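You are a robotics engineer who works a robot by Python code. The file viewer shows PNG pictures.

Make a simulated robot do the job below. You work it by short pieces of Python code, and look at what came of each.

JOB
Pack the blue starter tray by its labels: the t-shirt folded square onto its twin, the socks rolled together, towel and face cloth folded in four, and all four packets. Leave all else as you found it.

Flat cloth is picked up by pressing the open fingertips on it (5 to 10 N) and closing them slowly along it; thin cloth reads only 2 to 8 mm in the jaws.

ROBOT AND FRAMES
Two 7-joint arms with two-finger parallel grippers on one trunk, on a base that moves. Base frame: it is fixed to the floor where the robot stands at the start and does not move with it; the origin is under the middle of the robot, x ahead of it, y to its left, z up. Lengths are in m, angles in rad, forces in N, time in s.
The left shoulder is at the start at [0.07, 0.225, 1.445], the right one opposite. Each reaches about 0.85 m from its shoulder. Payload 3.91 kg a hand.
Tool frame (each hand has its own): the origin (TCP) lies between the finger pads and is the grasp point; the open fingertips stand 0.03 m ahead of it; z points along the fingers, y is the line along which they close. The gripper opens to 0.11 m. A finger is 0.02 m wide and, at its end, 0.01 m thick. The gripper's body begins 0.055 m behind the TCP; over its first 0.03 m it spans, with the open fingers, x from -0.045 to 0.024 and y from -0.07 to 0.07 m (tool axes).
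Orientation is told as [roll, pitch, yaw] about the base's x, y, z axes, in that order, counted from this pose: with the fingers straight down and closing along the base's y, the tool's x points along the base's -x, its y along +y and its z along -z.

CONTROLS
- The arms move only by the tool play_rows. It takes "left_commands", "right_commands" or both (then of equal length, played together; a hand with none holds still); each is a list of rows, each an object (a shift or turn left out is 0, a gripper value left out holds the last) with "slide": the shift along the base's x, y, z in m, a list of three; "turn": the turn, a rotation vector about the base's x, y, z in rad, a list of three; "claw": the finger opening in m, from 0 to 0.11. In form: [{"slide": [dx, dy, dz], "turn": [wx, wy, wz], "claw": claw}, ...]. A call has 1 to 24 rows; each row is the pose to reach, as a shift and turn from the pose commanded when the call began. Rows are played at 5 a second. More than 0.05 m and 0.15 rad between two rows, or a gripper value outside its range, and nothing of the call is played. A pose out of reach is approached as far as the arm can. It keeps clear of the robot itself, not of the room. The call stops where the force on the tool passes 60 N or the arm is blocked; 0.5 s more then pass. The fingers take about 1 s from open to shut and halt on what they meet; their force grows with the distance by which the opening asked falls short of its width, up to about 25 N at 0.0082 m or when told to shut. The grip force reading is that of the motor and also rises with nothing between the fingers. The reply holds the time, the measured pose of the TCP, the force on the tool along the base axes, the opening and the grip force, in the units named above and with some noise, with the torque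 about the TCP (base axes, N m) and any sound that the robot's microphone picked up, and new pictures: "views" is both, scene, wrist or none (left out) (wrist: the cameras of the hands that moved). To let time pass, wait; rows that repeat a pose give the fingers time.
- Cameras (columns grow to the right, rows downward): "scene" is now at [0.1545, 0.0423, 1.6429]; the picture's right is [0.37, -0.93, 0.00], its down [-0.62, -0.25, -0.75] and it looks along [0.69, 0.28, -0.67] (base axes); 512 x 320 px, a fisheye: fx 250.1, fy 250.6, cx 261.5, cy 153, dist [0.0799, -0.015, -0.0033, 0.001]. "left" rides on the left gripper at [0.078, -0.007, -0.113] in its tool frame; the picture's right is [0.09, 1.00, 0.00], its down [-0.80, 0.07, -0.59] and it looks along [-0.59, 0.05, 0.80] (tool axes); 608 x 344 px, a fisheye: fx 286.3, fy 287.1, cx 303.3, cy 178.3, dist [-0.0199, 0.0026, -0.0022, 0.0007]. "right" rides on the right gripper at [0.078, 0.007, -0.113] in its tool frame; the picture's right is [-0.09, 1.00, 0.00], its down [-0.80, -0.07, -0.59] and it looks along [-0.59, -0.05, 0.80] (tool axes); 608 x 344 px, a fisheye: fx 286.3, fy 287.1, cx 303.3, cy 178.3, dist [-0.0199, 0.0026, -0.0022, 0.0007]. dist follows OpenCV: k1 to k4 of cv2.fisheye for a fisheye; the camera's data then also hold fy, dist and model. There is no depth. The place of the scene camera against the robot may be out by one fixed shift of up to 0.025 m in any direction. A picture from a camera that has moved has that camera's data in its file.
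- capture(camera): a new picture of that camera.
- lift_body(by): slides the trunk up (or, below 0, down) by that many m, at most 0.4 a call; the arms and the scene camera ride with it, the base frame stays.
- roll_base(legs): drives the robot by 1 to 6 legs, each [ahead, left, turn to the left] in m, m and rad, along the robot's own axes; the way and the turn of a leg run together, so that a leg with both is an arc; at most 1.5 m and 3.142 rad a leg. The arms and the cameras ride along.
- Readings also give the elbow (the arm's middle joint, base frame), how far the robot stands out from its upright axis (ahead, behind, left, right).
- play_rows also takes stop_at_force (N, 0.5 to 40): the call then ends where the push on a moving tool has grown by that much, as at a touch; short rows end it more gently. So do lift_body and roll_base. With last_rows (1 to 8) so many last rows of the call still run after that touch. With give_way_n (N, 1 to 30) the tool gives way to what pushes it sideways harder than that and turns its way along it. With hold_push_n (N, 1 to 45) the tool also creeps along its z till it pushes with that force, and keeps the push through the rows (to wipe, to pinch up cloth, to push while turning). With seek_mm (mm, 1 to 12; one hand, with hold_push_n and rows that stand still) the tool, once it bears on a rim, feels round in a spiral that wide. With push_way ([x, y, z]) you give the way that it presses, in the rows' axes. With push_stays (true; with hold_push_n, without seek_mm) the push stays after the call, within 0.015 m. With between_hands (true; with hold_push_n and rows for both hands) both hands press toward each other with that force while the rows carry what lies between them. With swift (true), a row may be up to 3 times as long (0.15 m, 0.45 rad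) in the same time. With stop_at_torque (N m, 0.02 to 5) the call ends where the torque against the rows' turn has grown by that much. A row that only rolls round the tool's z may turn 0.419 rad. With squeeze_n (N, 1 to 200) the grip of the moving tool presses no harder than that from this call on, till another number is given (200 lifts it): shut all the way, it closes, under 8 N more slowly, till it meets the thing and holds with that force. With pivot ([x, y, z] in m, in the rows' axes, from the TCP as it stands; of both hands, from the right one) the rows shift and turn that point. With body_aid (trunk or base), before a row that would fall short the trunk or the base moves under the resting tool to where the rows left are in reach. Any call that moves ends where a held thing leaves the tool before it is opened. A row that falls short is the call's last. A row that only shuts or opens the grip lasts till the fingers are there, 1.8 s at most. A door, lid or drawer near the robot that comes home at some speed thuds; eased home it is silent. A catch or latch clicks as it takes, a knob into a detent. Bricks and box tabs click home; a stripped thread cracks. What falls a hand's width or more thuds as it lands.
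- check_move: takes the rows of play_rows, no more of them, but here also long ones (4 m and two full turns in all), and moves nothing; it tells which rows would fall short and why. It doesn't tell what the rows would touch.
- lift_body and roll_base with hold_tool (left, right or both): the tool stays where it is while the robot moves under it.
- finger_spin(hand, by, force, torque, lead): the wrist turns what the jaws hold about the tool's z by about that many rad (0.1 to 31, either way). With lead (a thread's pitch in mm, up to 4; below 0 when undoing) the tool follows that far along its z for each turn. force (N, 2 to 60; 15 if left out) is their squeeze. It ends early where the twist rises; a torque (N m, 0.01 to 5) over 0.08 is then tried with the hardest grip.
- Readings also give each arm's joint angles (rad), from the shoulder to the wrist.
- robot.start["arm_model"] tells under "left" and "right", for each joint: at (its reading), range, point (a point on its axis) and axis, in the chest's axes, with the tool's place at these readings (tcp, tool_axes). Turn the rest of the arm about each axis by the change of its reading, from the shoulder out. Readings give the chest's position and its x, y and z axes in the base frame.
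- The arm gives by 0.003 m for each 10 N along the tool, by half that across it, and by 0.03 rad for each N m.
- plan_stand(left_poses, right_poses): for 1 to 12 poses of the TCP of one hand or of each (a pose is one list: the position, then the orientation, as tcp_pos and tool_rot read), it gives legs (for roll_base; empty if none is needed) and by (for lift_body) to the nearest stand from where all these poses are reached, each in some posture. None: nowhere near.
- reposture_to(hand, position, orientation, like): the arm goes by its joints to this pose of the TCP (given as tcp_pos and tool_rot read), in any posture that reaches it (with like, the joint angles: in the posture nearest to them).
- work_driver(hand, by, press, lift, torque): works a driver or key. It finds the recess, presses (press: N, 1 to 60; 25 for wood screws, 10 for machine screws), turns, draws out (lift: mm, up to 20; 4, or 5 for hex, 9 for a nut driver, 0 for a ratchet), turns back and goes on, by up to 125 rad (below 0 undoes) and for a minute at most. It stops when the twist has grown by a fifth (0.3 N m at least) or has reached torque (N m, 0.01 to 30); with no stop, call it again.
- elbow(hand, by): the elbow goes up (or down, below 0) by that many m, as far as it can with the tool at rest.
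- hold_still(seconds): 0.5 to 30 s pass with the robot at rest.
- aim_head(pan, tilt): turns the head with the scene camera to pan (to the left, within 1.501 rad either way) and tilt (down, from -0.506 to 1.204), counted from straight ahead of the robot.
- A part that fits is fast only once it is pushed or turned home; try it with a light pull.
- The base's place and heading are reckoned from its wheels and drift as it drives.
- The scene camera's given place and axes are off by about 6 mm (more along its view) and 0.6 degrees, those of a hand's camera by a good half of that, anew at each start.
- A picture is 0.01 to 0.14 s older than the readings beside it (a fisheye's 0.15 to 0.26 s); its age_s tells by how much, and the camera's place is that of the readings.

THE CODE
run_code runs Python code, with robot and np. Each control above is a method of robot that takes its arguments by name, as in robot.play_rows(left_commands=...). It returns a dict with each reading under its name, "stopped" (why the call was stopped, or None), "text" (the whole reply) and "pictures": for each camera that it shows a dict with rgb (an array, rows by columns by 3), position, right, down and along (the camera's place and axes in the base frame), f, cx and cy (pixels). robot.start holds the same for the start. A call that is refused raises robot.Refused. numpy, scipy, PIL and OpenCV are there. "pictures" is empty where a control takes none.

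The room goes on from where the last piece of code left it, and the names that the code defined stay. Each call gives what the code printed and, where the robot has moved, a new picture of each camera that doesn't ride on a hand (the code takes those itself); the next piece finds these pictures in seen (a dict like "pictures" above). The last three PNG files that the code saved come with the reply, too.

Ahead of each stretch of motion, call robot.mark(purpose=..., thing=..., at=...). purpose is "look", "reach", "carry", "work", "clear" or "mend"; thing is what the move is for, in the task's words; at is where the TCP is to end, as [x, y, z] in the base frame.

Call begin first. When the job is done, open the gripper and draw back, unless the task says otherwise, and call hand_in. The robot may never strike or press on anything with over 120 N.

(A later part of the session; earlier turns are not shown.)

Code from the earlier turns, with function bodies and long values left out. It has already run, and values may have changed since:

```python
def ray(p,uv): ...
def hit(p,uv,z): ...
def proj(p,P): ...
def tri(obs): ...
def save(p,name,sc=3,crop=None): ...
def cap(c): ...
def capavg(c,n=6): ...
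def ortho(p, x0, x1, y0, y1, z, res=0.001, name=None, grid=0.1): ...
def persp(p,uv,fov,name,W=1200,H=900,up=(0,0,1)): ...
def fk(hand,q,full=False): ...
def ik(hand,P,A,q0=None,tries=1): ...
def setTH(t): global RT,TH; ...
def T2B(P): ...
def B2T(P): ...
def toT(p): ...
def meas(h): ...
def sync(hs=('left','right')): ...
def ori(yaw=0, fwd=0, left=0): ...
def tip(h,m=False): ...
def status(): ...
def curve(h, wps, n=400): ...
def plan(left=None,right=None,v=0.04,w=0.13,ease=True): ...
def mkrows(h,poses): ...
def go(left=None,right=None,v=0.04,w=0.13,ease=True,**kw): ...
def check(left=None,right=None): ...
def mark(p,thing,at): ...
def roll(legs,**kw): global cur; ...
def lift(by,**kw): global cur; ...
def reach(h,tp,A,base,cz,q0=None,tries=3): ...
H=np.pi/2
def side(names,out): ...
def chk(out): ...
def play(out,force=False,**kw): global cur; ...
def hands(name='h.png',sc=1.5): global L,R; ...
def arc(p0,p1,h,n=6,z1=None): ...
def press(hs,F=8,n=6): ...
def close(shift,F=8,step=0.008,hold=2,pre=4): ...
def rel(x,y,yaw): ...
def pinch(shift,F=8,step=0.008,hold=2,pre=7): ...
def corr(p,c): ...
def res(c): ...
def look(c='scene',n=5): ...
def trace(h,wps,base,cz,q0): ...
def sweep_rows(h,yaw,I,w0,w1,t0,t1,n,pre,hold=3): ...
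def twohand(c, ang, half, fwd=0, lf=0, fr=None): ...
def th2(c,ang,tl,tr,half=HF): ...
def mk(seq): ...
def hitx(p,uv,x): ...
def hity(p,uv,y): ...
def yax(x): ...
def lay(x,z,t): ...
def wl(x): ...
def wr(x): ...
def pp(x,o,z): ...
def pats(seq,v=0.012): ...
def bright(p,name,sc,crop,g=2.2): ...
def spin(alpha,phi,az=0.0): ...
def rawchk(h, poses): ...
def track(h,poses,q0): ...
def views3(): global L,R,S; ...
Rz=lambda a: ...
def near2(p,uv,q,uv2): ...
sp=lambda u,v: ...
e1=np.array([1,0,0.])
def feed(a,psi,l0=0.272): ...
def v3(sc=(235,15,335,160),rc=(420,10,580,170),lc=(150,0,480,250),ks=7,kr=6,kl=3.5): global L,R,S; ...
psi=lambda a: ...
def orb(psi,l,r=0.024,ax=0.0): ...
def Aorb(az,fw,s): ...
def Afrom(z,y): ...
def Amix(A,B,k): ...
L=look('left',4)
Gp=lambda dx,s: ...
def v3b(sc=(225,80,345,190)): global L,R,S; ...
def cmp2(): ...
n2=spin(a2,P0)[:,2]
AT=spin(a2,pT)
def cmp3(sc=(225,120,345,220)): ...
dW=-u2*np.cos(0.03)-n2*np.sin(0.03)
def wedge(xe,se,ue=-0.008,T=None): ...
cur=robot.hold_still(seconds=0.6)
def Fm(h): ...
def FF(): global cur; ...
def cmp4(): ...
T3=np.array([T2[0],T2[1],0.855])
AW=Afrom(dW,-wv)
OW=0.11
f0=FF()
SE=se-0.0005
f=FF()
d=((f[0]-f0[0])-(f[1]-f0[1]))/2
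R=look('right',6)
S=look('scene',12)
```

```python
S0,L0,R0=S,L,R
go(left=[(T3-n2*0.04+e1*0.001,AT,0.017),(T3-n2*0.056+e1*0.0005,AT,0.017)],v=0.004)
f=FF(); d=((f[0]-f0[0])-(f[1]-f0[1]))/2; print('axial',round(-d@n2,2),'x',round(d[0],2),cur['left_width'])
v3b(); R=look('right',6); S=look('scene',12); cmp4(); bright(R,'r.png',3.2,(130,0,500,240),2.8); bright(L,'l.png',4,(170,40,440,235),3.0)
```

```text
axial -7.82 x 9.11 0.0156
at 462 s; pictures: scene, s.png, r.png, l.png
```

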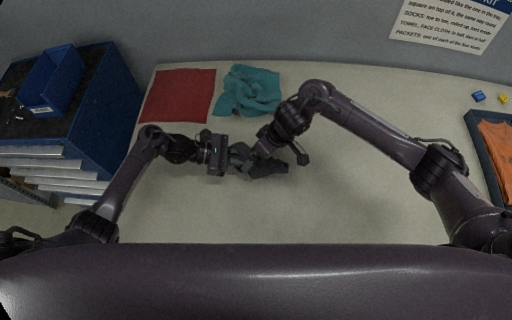

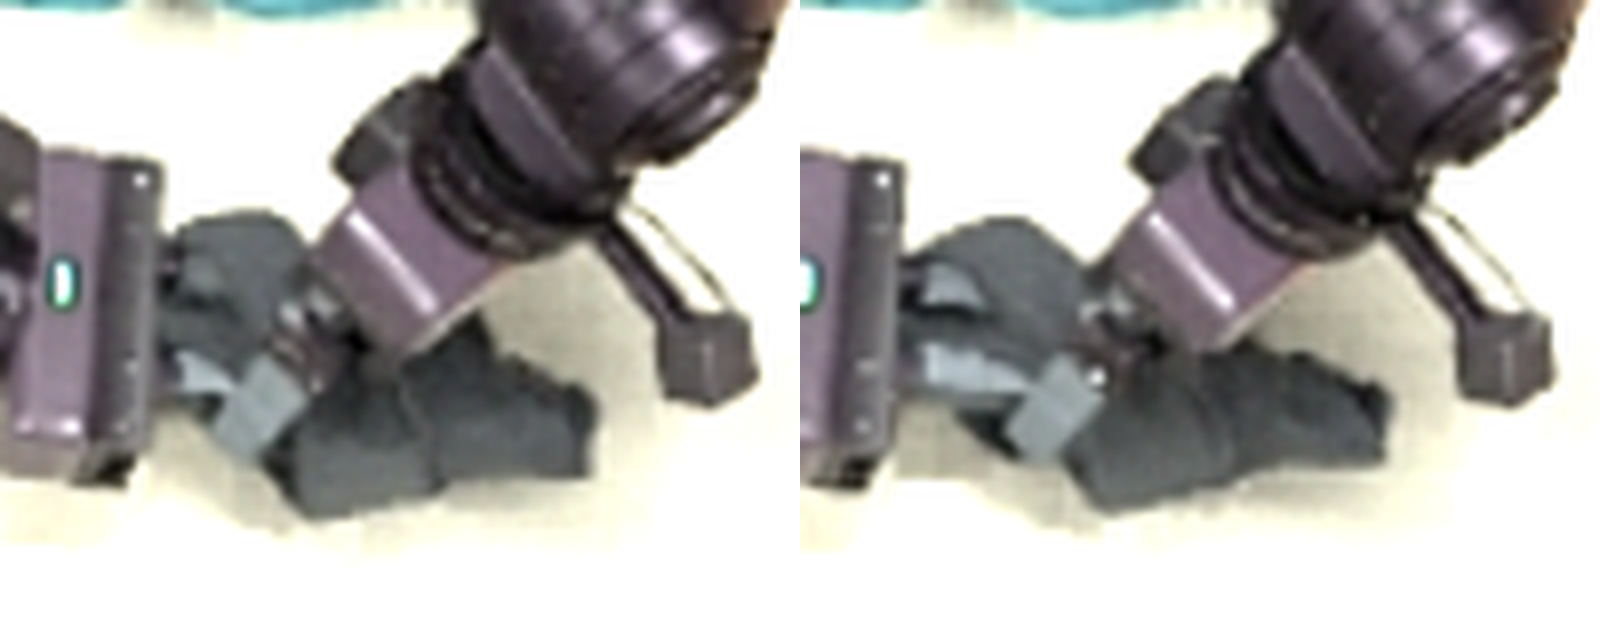

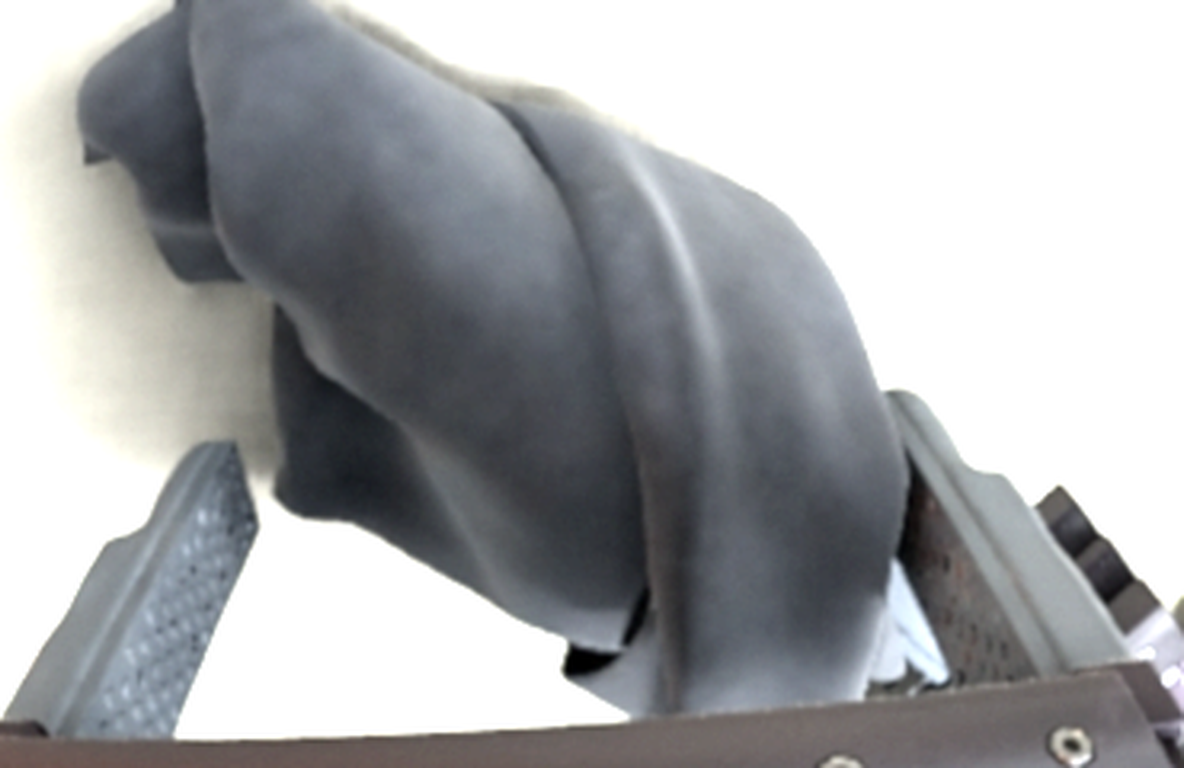

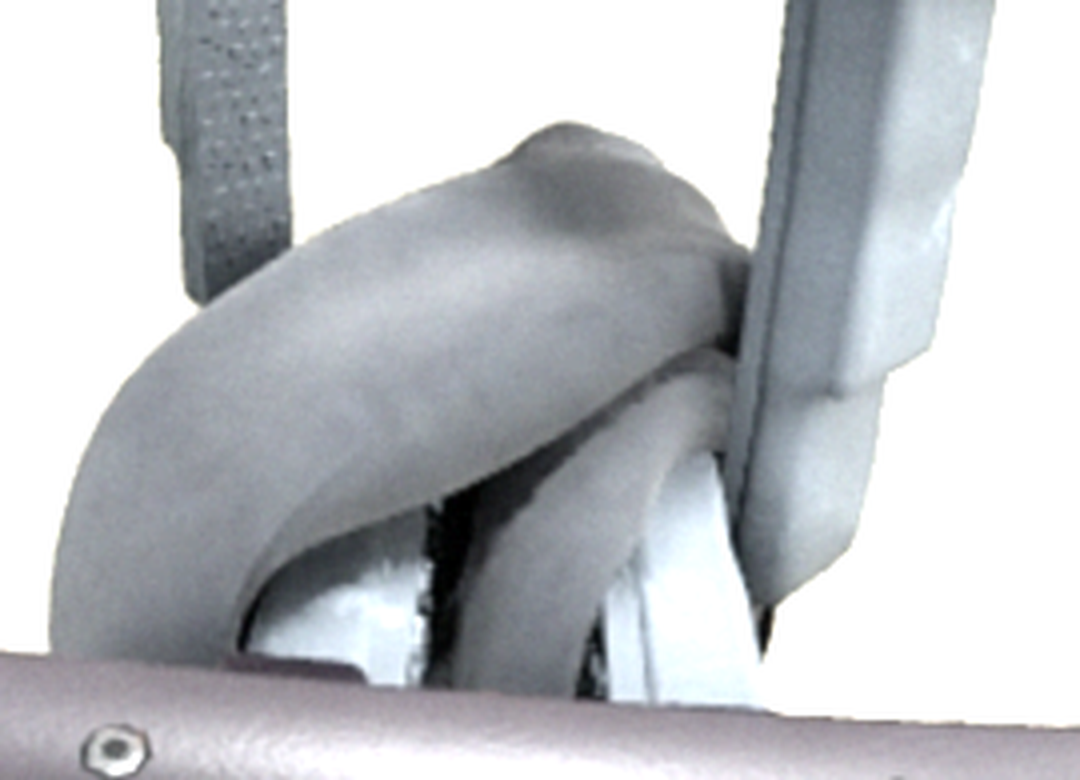

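```python
S0,L0,R0=S,L,R
dz=np.array([0,0,-0.018])
go(left=[(T3-n2*0.08+e1*0.0005+dz,AT,0.015)],right=[(wedge(-0.014,SE,-0.011,T3)+dz,AW,OW)],v=0.005)
f=FF(); d=((f[0]-f0[0])-(f[1]-f0[1]))/2; print('axial',round(-d@n2,2),'x',round(d[0],2),cur['left_width']); status()
v3b(); R=look('right',6); S=look('scene',12); bright(S,'s.png',11,(200,125,310,195),3.0); bright(R,'r.png',3.2,(130,0,500,240),2.8); bright(L,'l.png',4,(170,40,440,235),3.0)
```

```text
axial -4.01 x 3.99 0.0137
left tip [0.6916 1.7414 0.8631] z [ 0.01 -0.94 -0.34] y [-1.    0.   -0.03] w 0.0137 gf 0.1 F [ 4.5 -2.2 -2.9] elb [0.42 2.04 1.08] q [ 0.29  0.42 -0.4   1.09 -1.33  0.21  2.91]
right tip [0.7067 1.7056 0.8401] z [-0.01  0.38 -0.93] y [-0.71  0.65  0.27] w 0.11 gf 0.6 F [-5.8  3.1  3.7] elb [0.52 1.37 1.14] q [ 0.76  0.4  -1.15  1.38 -1.14 -0.41  1.37]
base [0.257 1.7  ] -0.008 chest z 1.3438 t 464.4 stopped None
at 464 s; pictures: scene, s.png, r.png, l.png
```

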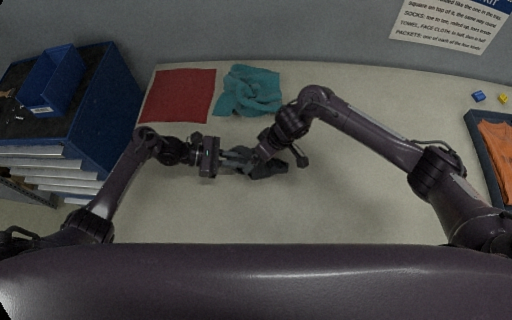

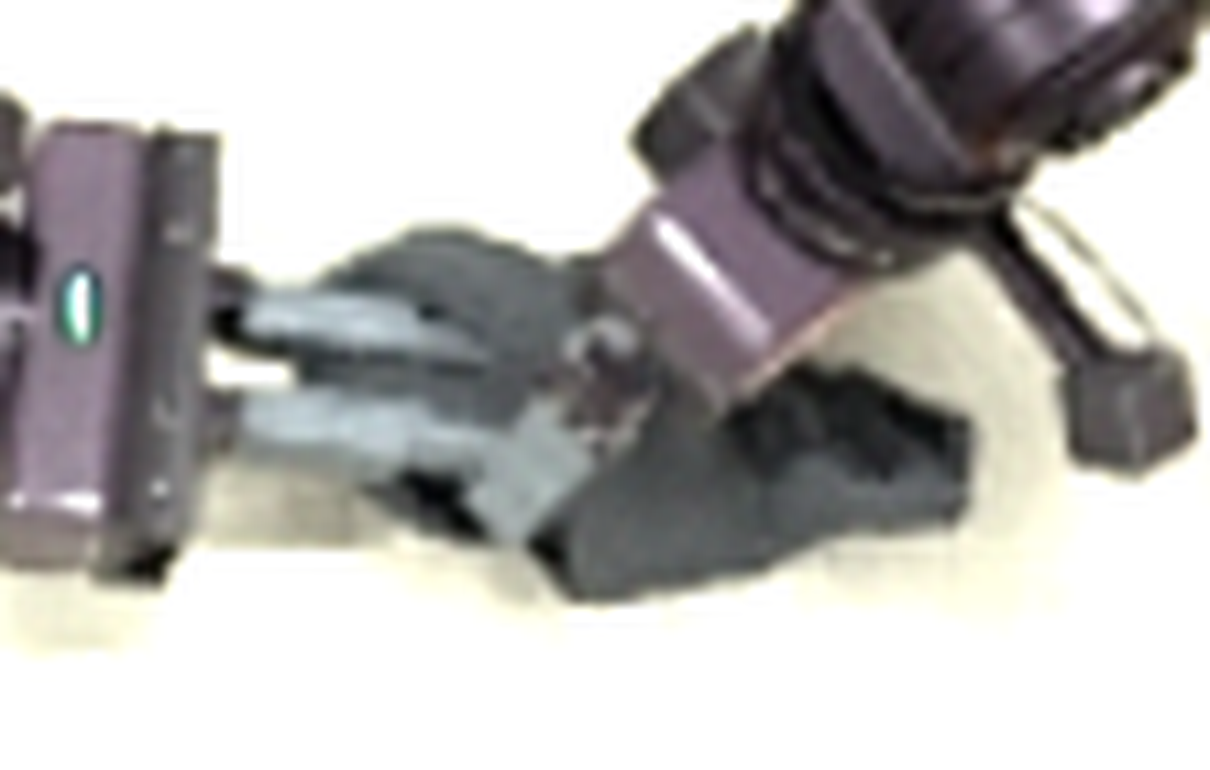

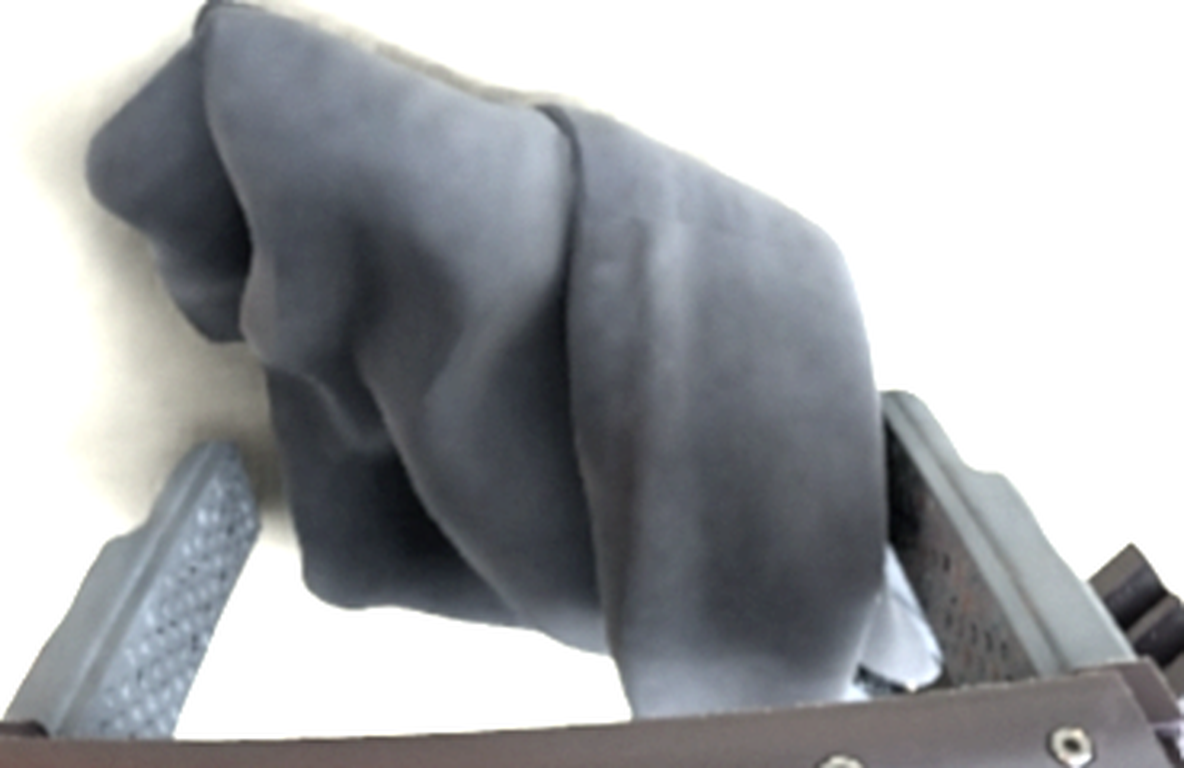

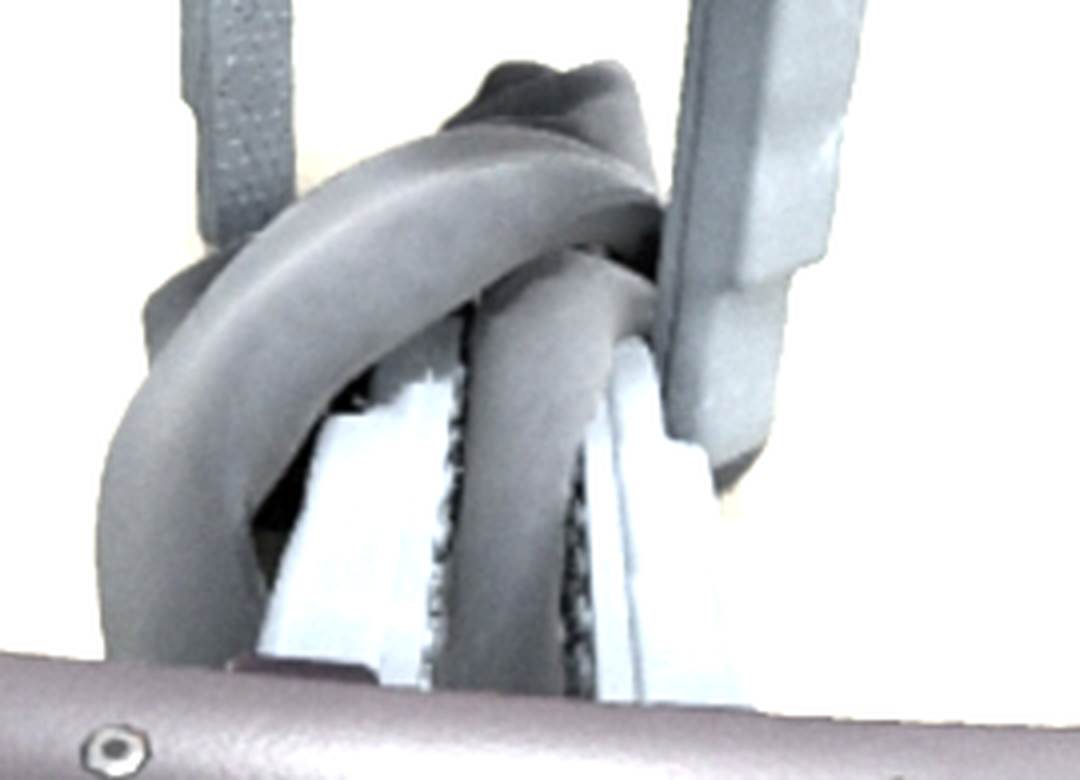

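```python
TLx=tip('left').copy(); TLx[0]=0.6905; pr=wedge(-0.014,SE,-0.011,T3)+dz
go(left=[(TLx-n2*0.014,AT,0.018),(TLx+[0,0.03,0.0],AT,0.022),(TLx+[0,0.048,-0.004],AT,0.022)],right=[(pr,AW,OW),(pr+[0.008,0.002,0],AW,OW),(pr+[0.012,0.003,0],AW,OW)],v=0.006)
status()
v3b(); R=look('right',6); S=look('scene',12); bright(S,'s.png',11,(190,125,310,195),3.0); bright(R,'r.png',3.2,(130,0,500,240),2.8); bright(L,'l.png',4,(170,40,440,235),3.0)
```

```text
left tip [0.6901 1.7898 0.8596] z [-0.   -0.94 -0.34] y [-1.    0.01 -0.02] w 0.0222 gf 0.0 F [-1.7  2.1  0.8] elb [0.43 2.07 1.11] q [ 0.36  0.55 -0.54  1.03 -1.31  0.4   2.89]
right tip [0.7195 1.7048 0.8392] z [-0.    0.36 -0.93] y [-0.71  0.66  0.26] w 0.1096 gf 0.1 F [-3.7 -1.4  2.7] elb [0.53 1.38 1.15] q [ 0.78  0.38 -1.16  1.32 -1.14 -0.41  1.36]
base [0.257 1.7  ] -0.008 chest z 1.3447 t 467.4 stopped None
EXTRA ["left joints allow a turn about the tool's z of: [6.283, -0.175]", "right joints allow a turn about the tool's z of: [2.269, -5.236]"]
at 467 s; pictures: scene, s.png, r.png, l.png
```

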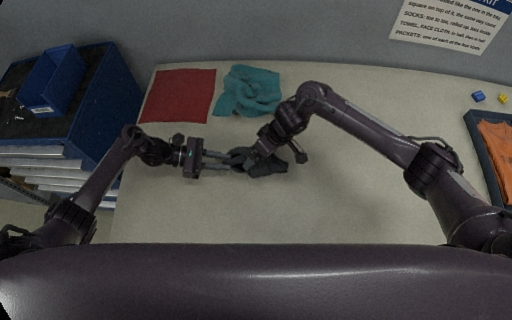

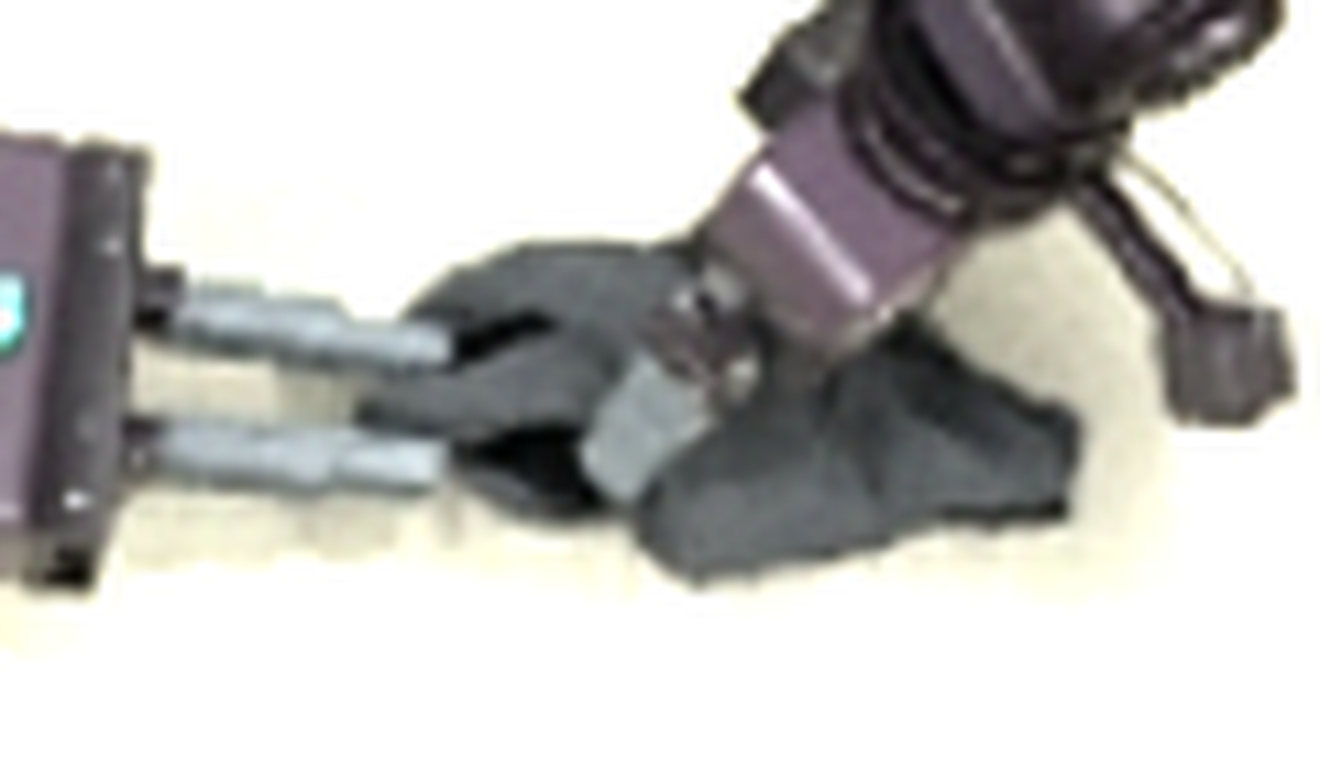

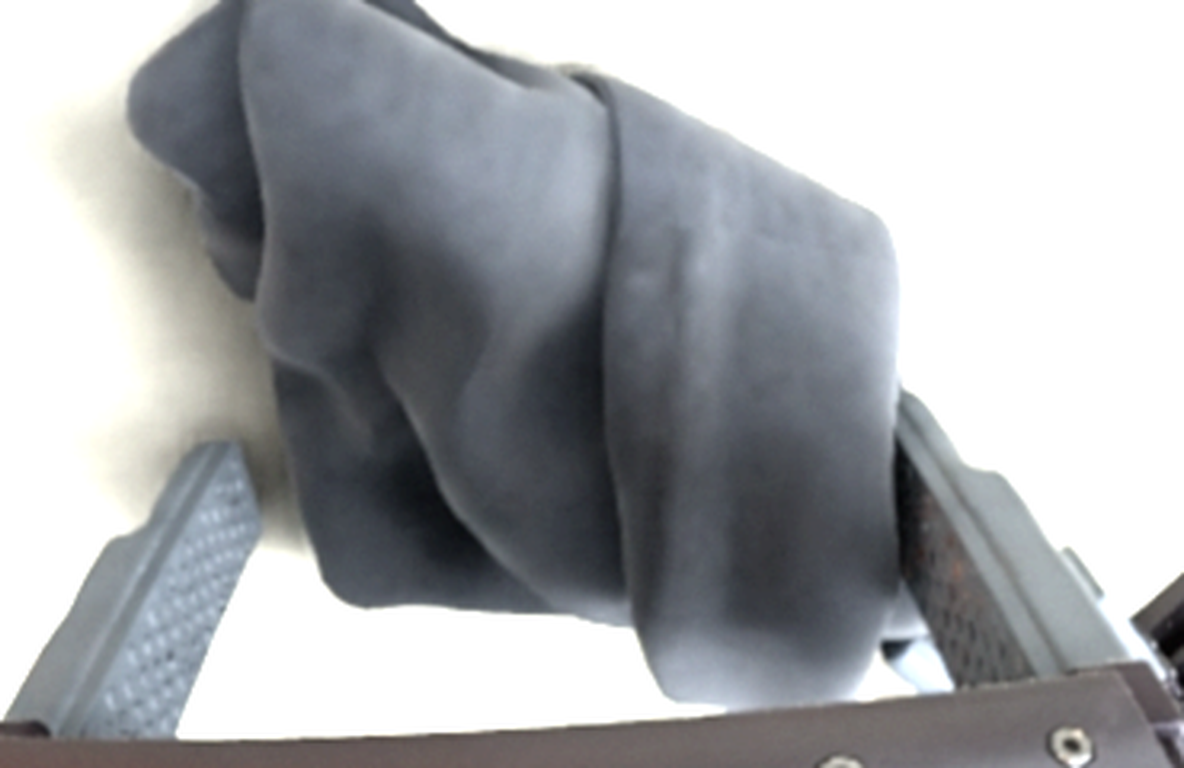

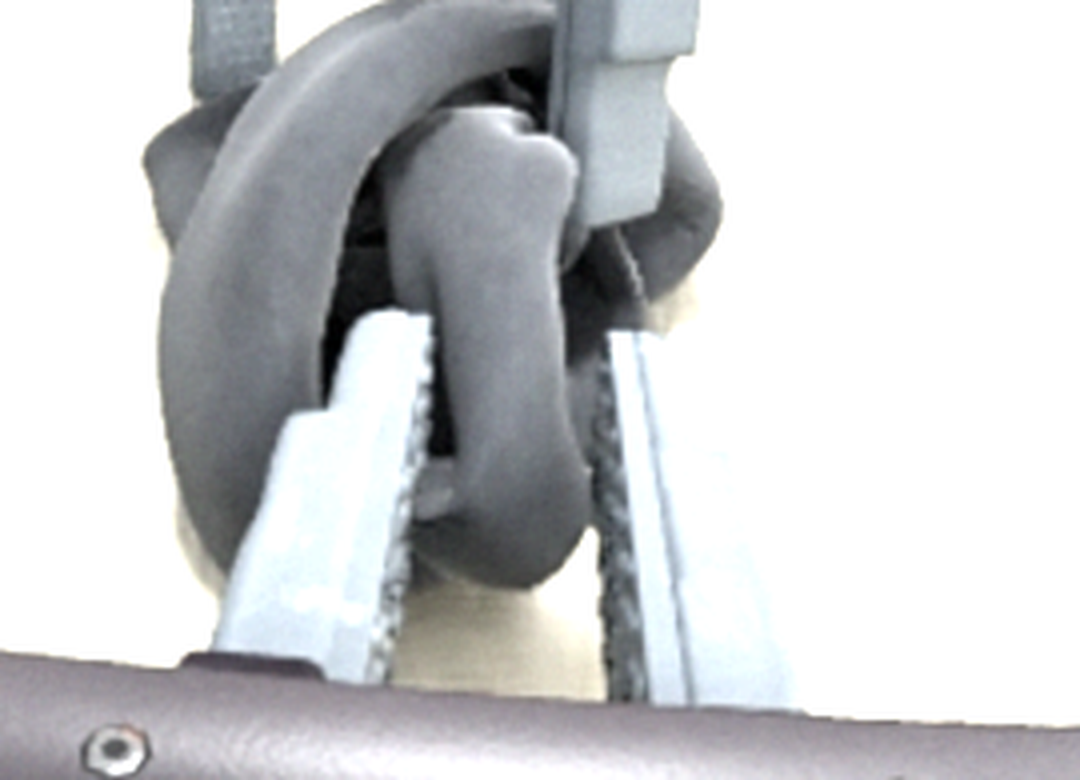

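```python
mark('work','socks: tuck the toe back inside',(0.697,1.712,0.848))
pr2=tip('right')+[-0.016,0.008,0]
go(left=[((0.692,1.793,0.853),AT,0.016),((0.692,1.793,0.851),AT,0.0)],right=[(tip('right')+[-0.008,0.004,0],AW,0.098),(pr2,AW,0.086)],v=0.006); cur=robot.hold_still(seconds=0.8); status()
try: go(left=[((0.696,1.775,0.851),AT,None),((0.699,1.745,0.850),AT,None)],v=0.008)
except RuntimeError as e: print(e)
cur=robot.hold_still(seconds=0.5); status()
def v3c():
    global S,L,R
    L=look('left',4); R=look('right',6); S=look('scene',12); bright(S,'s.png',11,(190,125,310,195),3.0); bright(R,'r.png',3.2,(130,0,500,240),2.8); bright(L,'l.png',4,(170,20,440,235),3.0)
v3c()
```

```text
left tip [0.6926 1.793  0.8504] z [-0.   -0.94 -0.34] y [-1.    0.01 -0.02] w 0.0047 gf 4.3 F [ 0.6  1.7 -0.4] elb [0.44 2.07 1.11] q [ 0.39  0.53 -0.57  0.96 -1.32  0.42  2.85]
right tip [0.7039 1.715  0.8382] z [-0.    0.37 -0.93] y [-0.71  0.65  0.26] w 0.0858 gf 0.4 F [-0.7 -0.5  0.5] elb [0.52 1.38 1.14] q [ 0.76  0.38 -1.16  1.37 -1.14 -0.44  1.39]
base [0.257 1.7  ] -0.008 chest z 1.3447 t 469.6 stopped None
left tip [0.6994 1.7448 0.8497] z [-0.   -0.94 -0.34] y [-1.    0.01 -0.02] w 0.0047 gf 4.4 F [-1.2  3.3 -1.6] elb [0.45 2.04 1.1 ] q [ 0.39  0.45 -0.57  0.98 -1.26  0.35  2.91]
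right tip [0.704  1.7147 0.8381] z [-0.    0.37 -0.93] y [-0.71  0.65  0.26] w 0.0858 gf 0.5 F [-0.6 -0.7  0.4] elb [0.52 1.38 1.14] q [ 0.76  0.38 -1.16  1.37 -1.14 -0.44  1.39]
base [0.257 1.7  ] -0.008 chest z 1.3447 t 472.1 stopped None
at 474 s; pictures: scene, s.png, r.png, l.png
```

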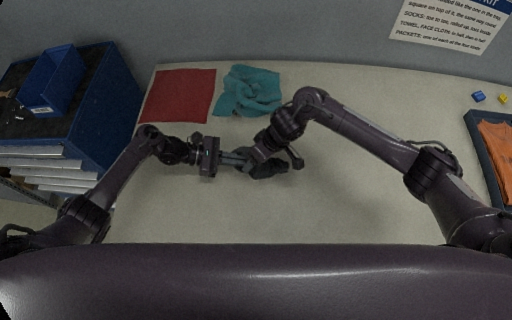

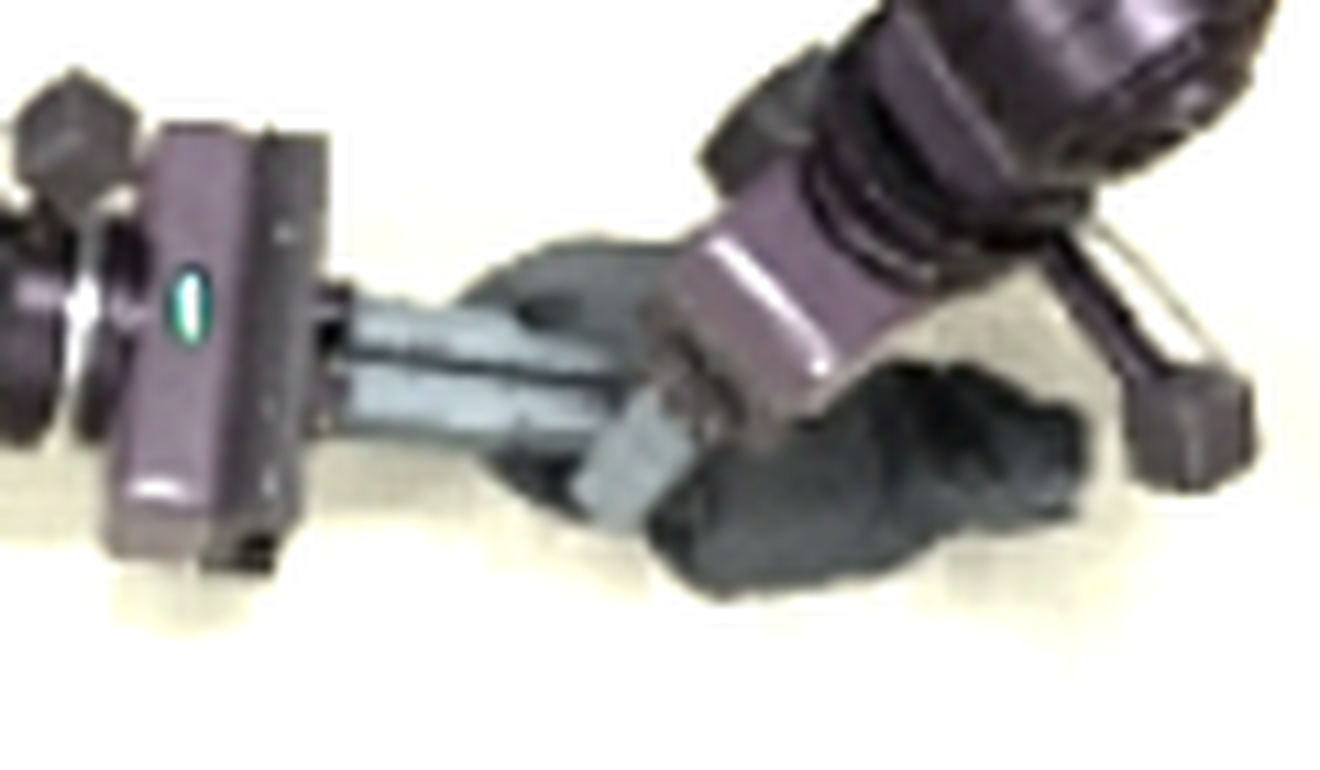

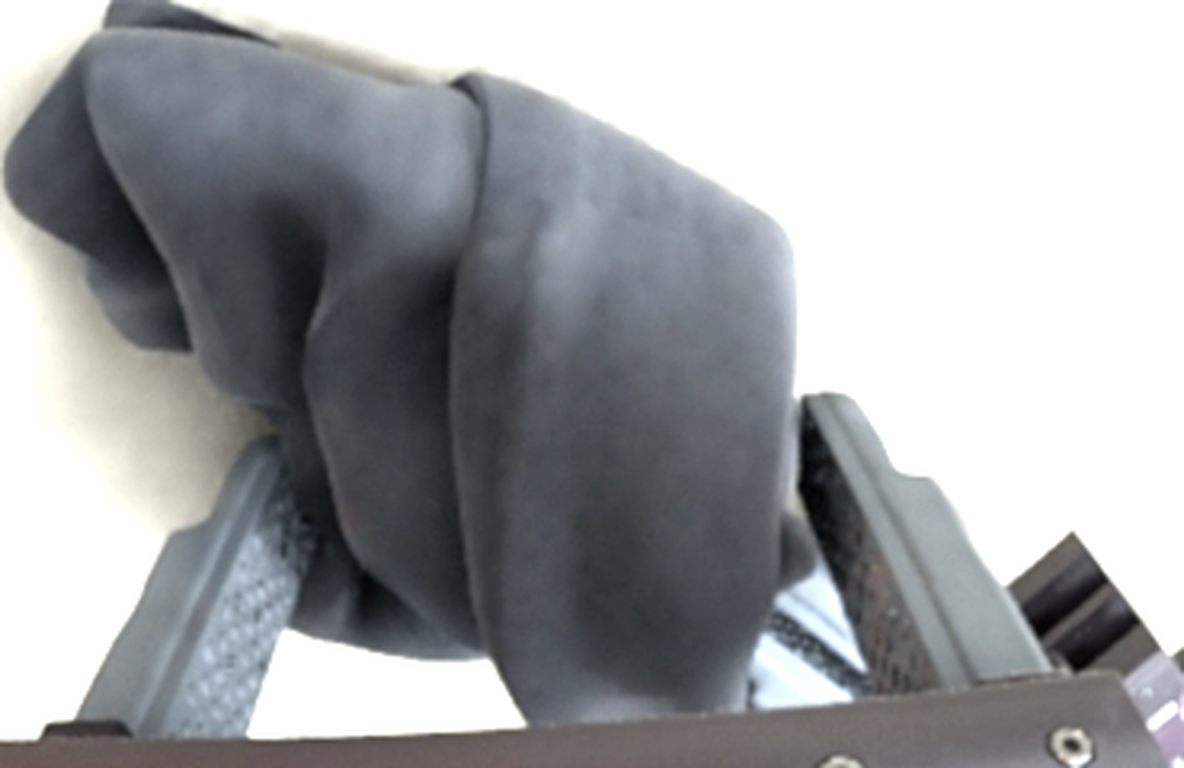

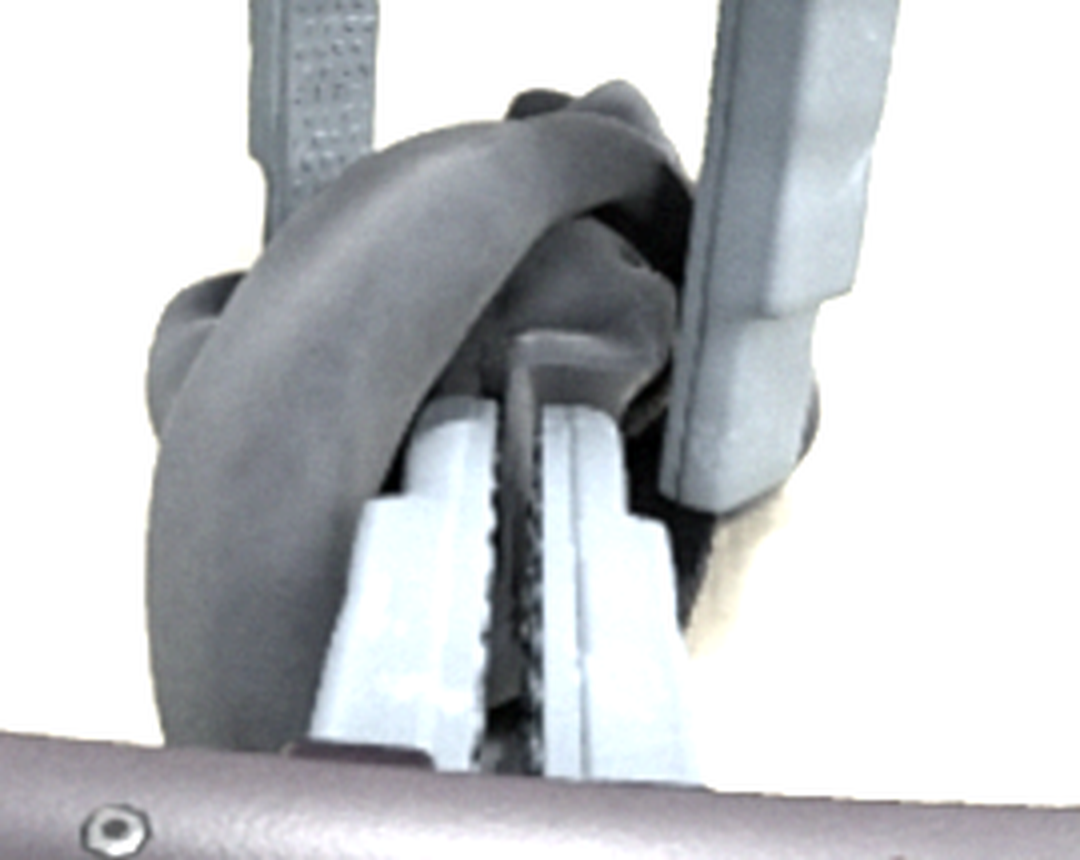

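```python
try: go(left=[((0.701,1.713,0.848),AT,None)],v=0.008)
except RuntimeError as e: print(e)
cur=robot.hold_still(seconds=0.5); status(); v3c()
```

```text
left tip [0.701  1.7126 0.8479] z [-0.   -0.94 -0.34] y [-1.    0.01 -0.02] w 0.0047 gf 3.8 F [-3.3  3.  -1.1] elb [0.45 2.03 1.09] q [ 0.39  0.39 -0.58  0.99 -1.22  0.3   2.93]
right tip [0.704  1.7146 0.8381] z [-0.    0.37 -0.93] y [-0.71  0.65  0.26] w 0.0858 gf 0.4 F [-0.4 -1.   0.4] elb [0.52 1.38 1.14] q [ 0.76  0.38 -1.16  1.37 -1.14 -0.44  1.39]
base [0.257 1.7  ] -0.008 chest z 1.3447 t 478.8 stopped None
at 479 s; pictures: scene, s.png, r.png, l.png
```

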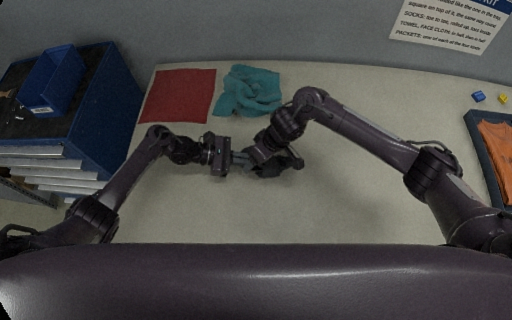

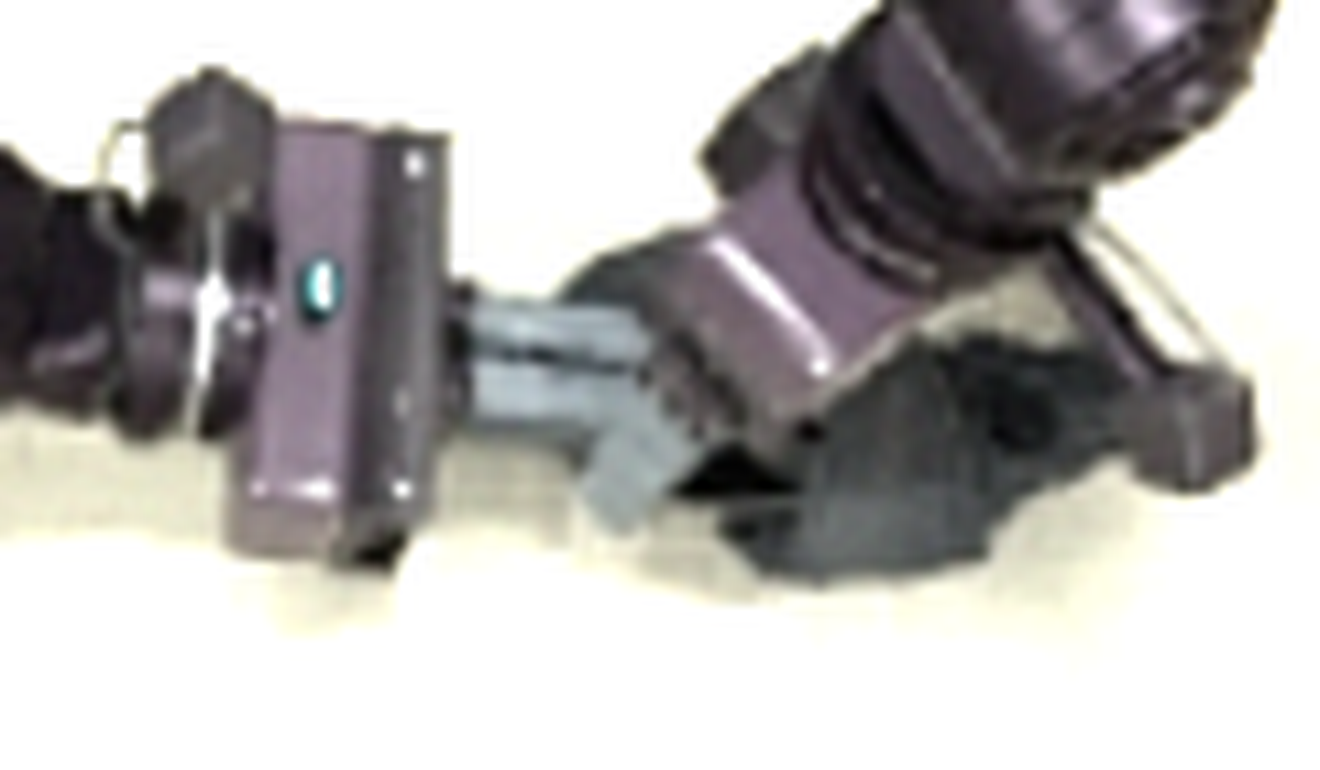

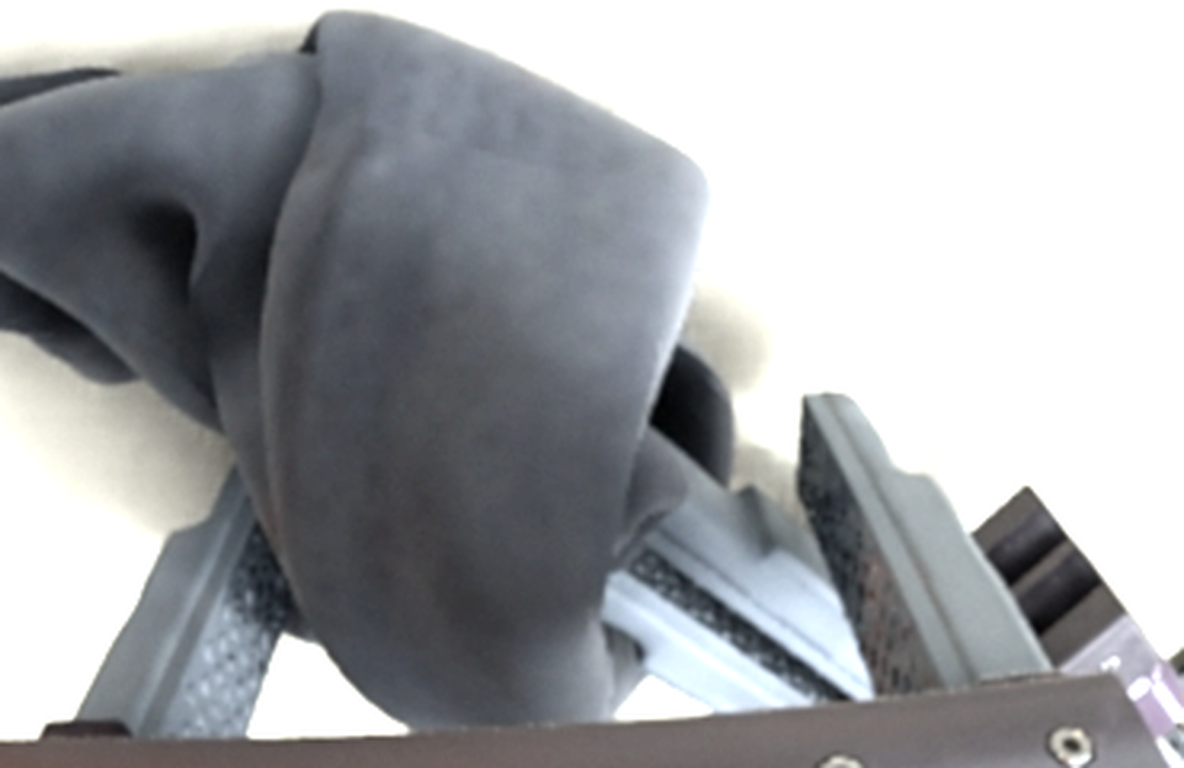

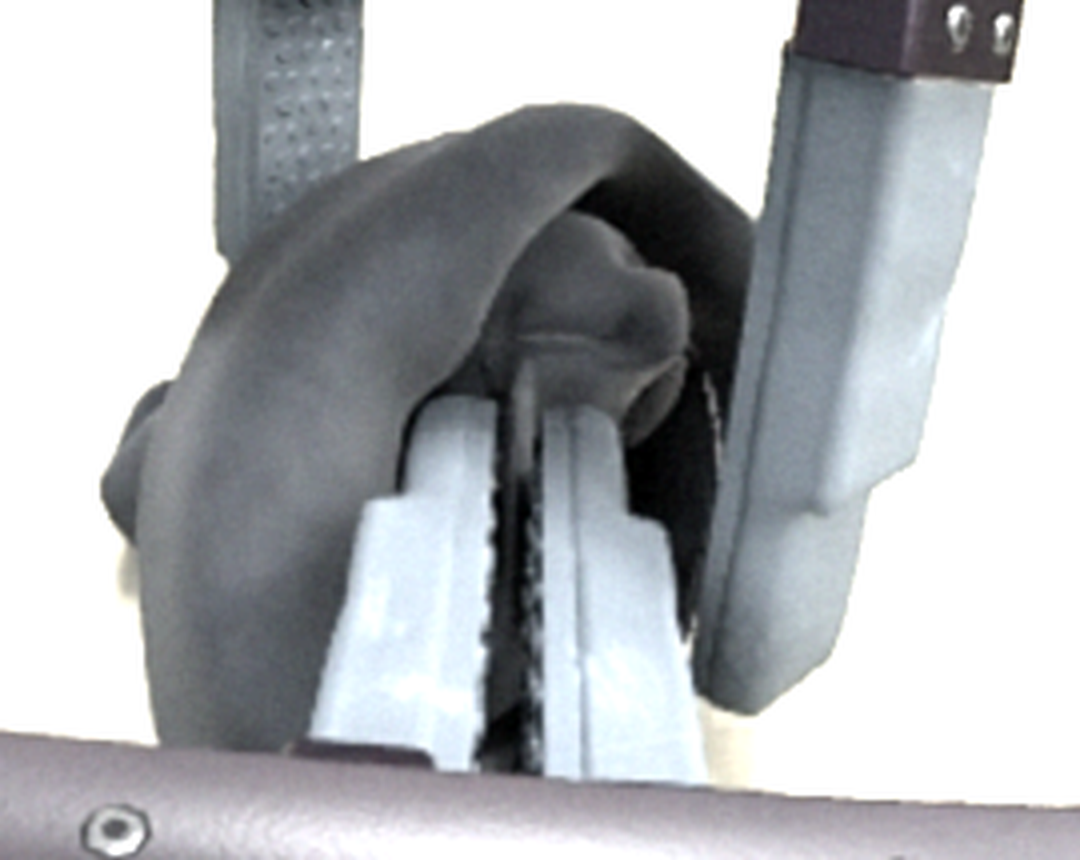

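```python
mark('mend','socks: lift the right hand off the bundle',(0.70,1.60,0.99))
p=tip('right').copy()
pl=plan(right=[(p-dW*0.03,AW,0.10),(p-dW*0.09,Amix(AW,ori(H,0,0.25),0.3),0.08),((0.70,1.63,0.98),ori(H,0,0.25),0.05)],v=0.03)
print(chk(pl)); play(pl); status(); v3c(); bright(S,'s.png',11,(205,125,325,195),3.0); bright(R,'r.png',3.0,(100,0,500,240),2.6)
```

```text
every row is in reach
left tip [0.7012 1.7121 0.8469] z [-0.   -0.94 -0.34] y [-1.    0.01 -0.02] w 0.0047 gf 3.8 F [-1.2  0.9  0.1] elb [0.45 2.03 1.09] q [ 0.39  0.39 -0.58  0.98 -1.22  0.31  2.92]
right tip [0.7    1.6285 0.9794] z [-0.    0.24 -0.97] y [-1. -0.  0.] w 0.0503 gf 0.1 F [-0.7  0.4  0.1] elb [0.56 1.3  1.29] q [ 1.33  0.66 -1.53  1.8  -1.29 -0.1   1.09]
base [0.257 1.7  ] -0.008 chest z 1.3447 t 481.0 stopped None
EXTRA ["right joints allow a turn about the tool's z of: [1.92, -4.363]"]
at 481 s; pictures: scene, l.png, s.png, r.png
```

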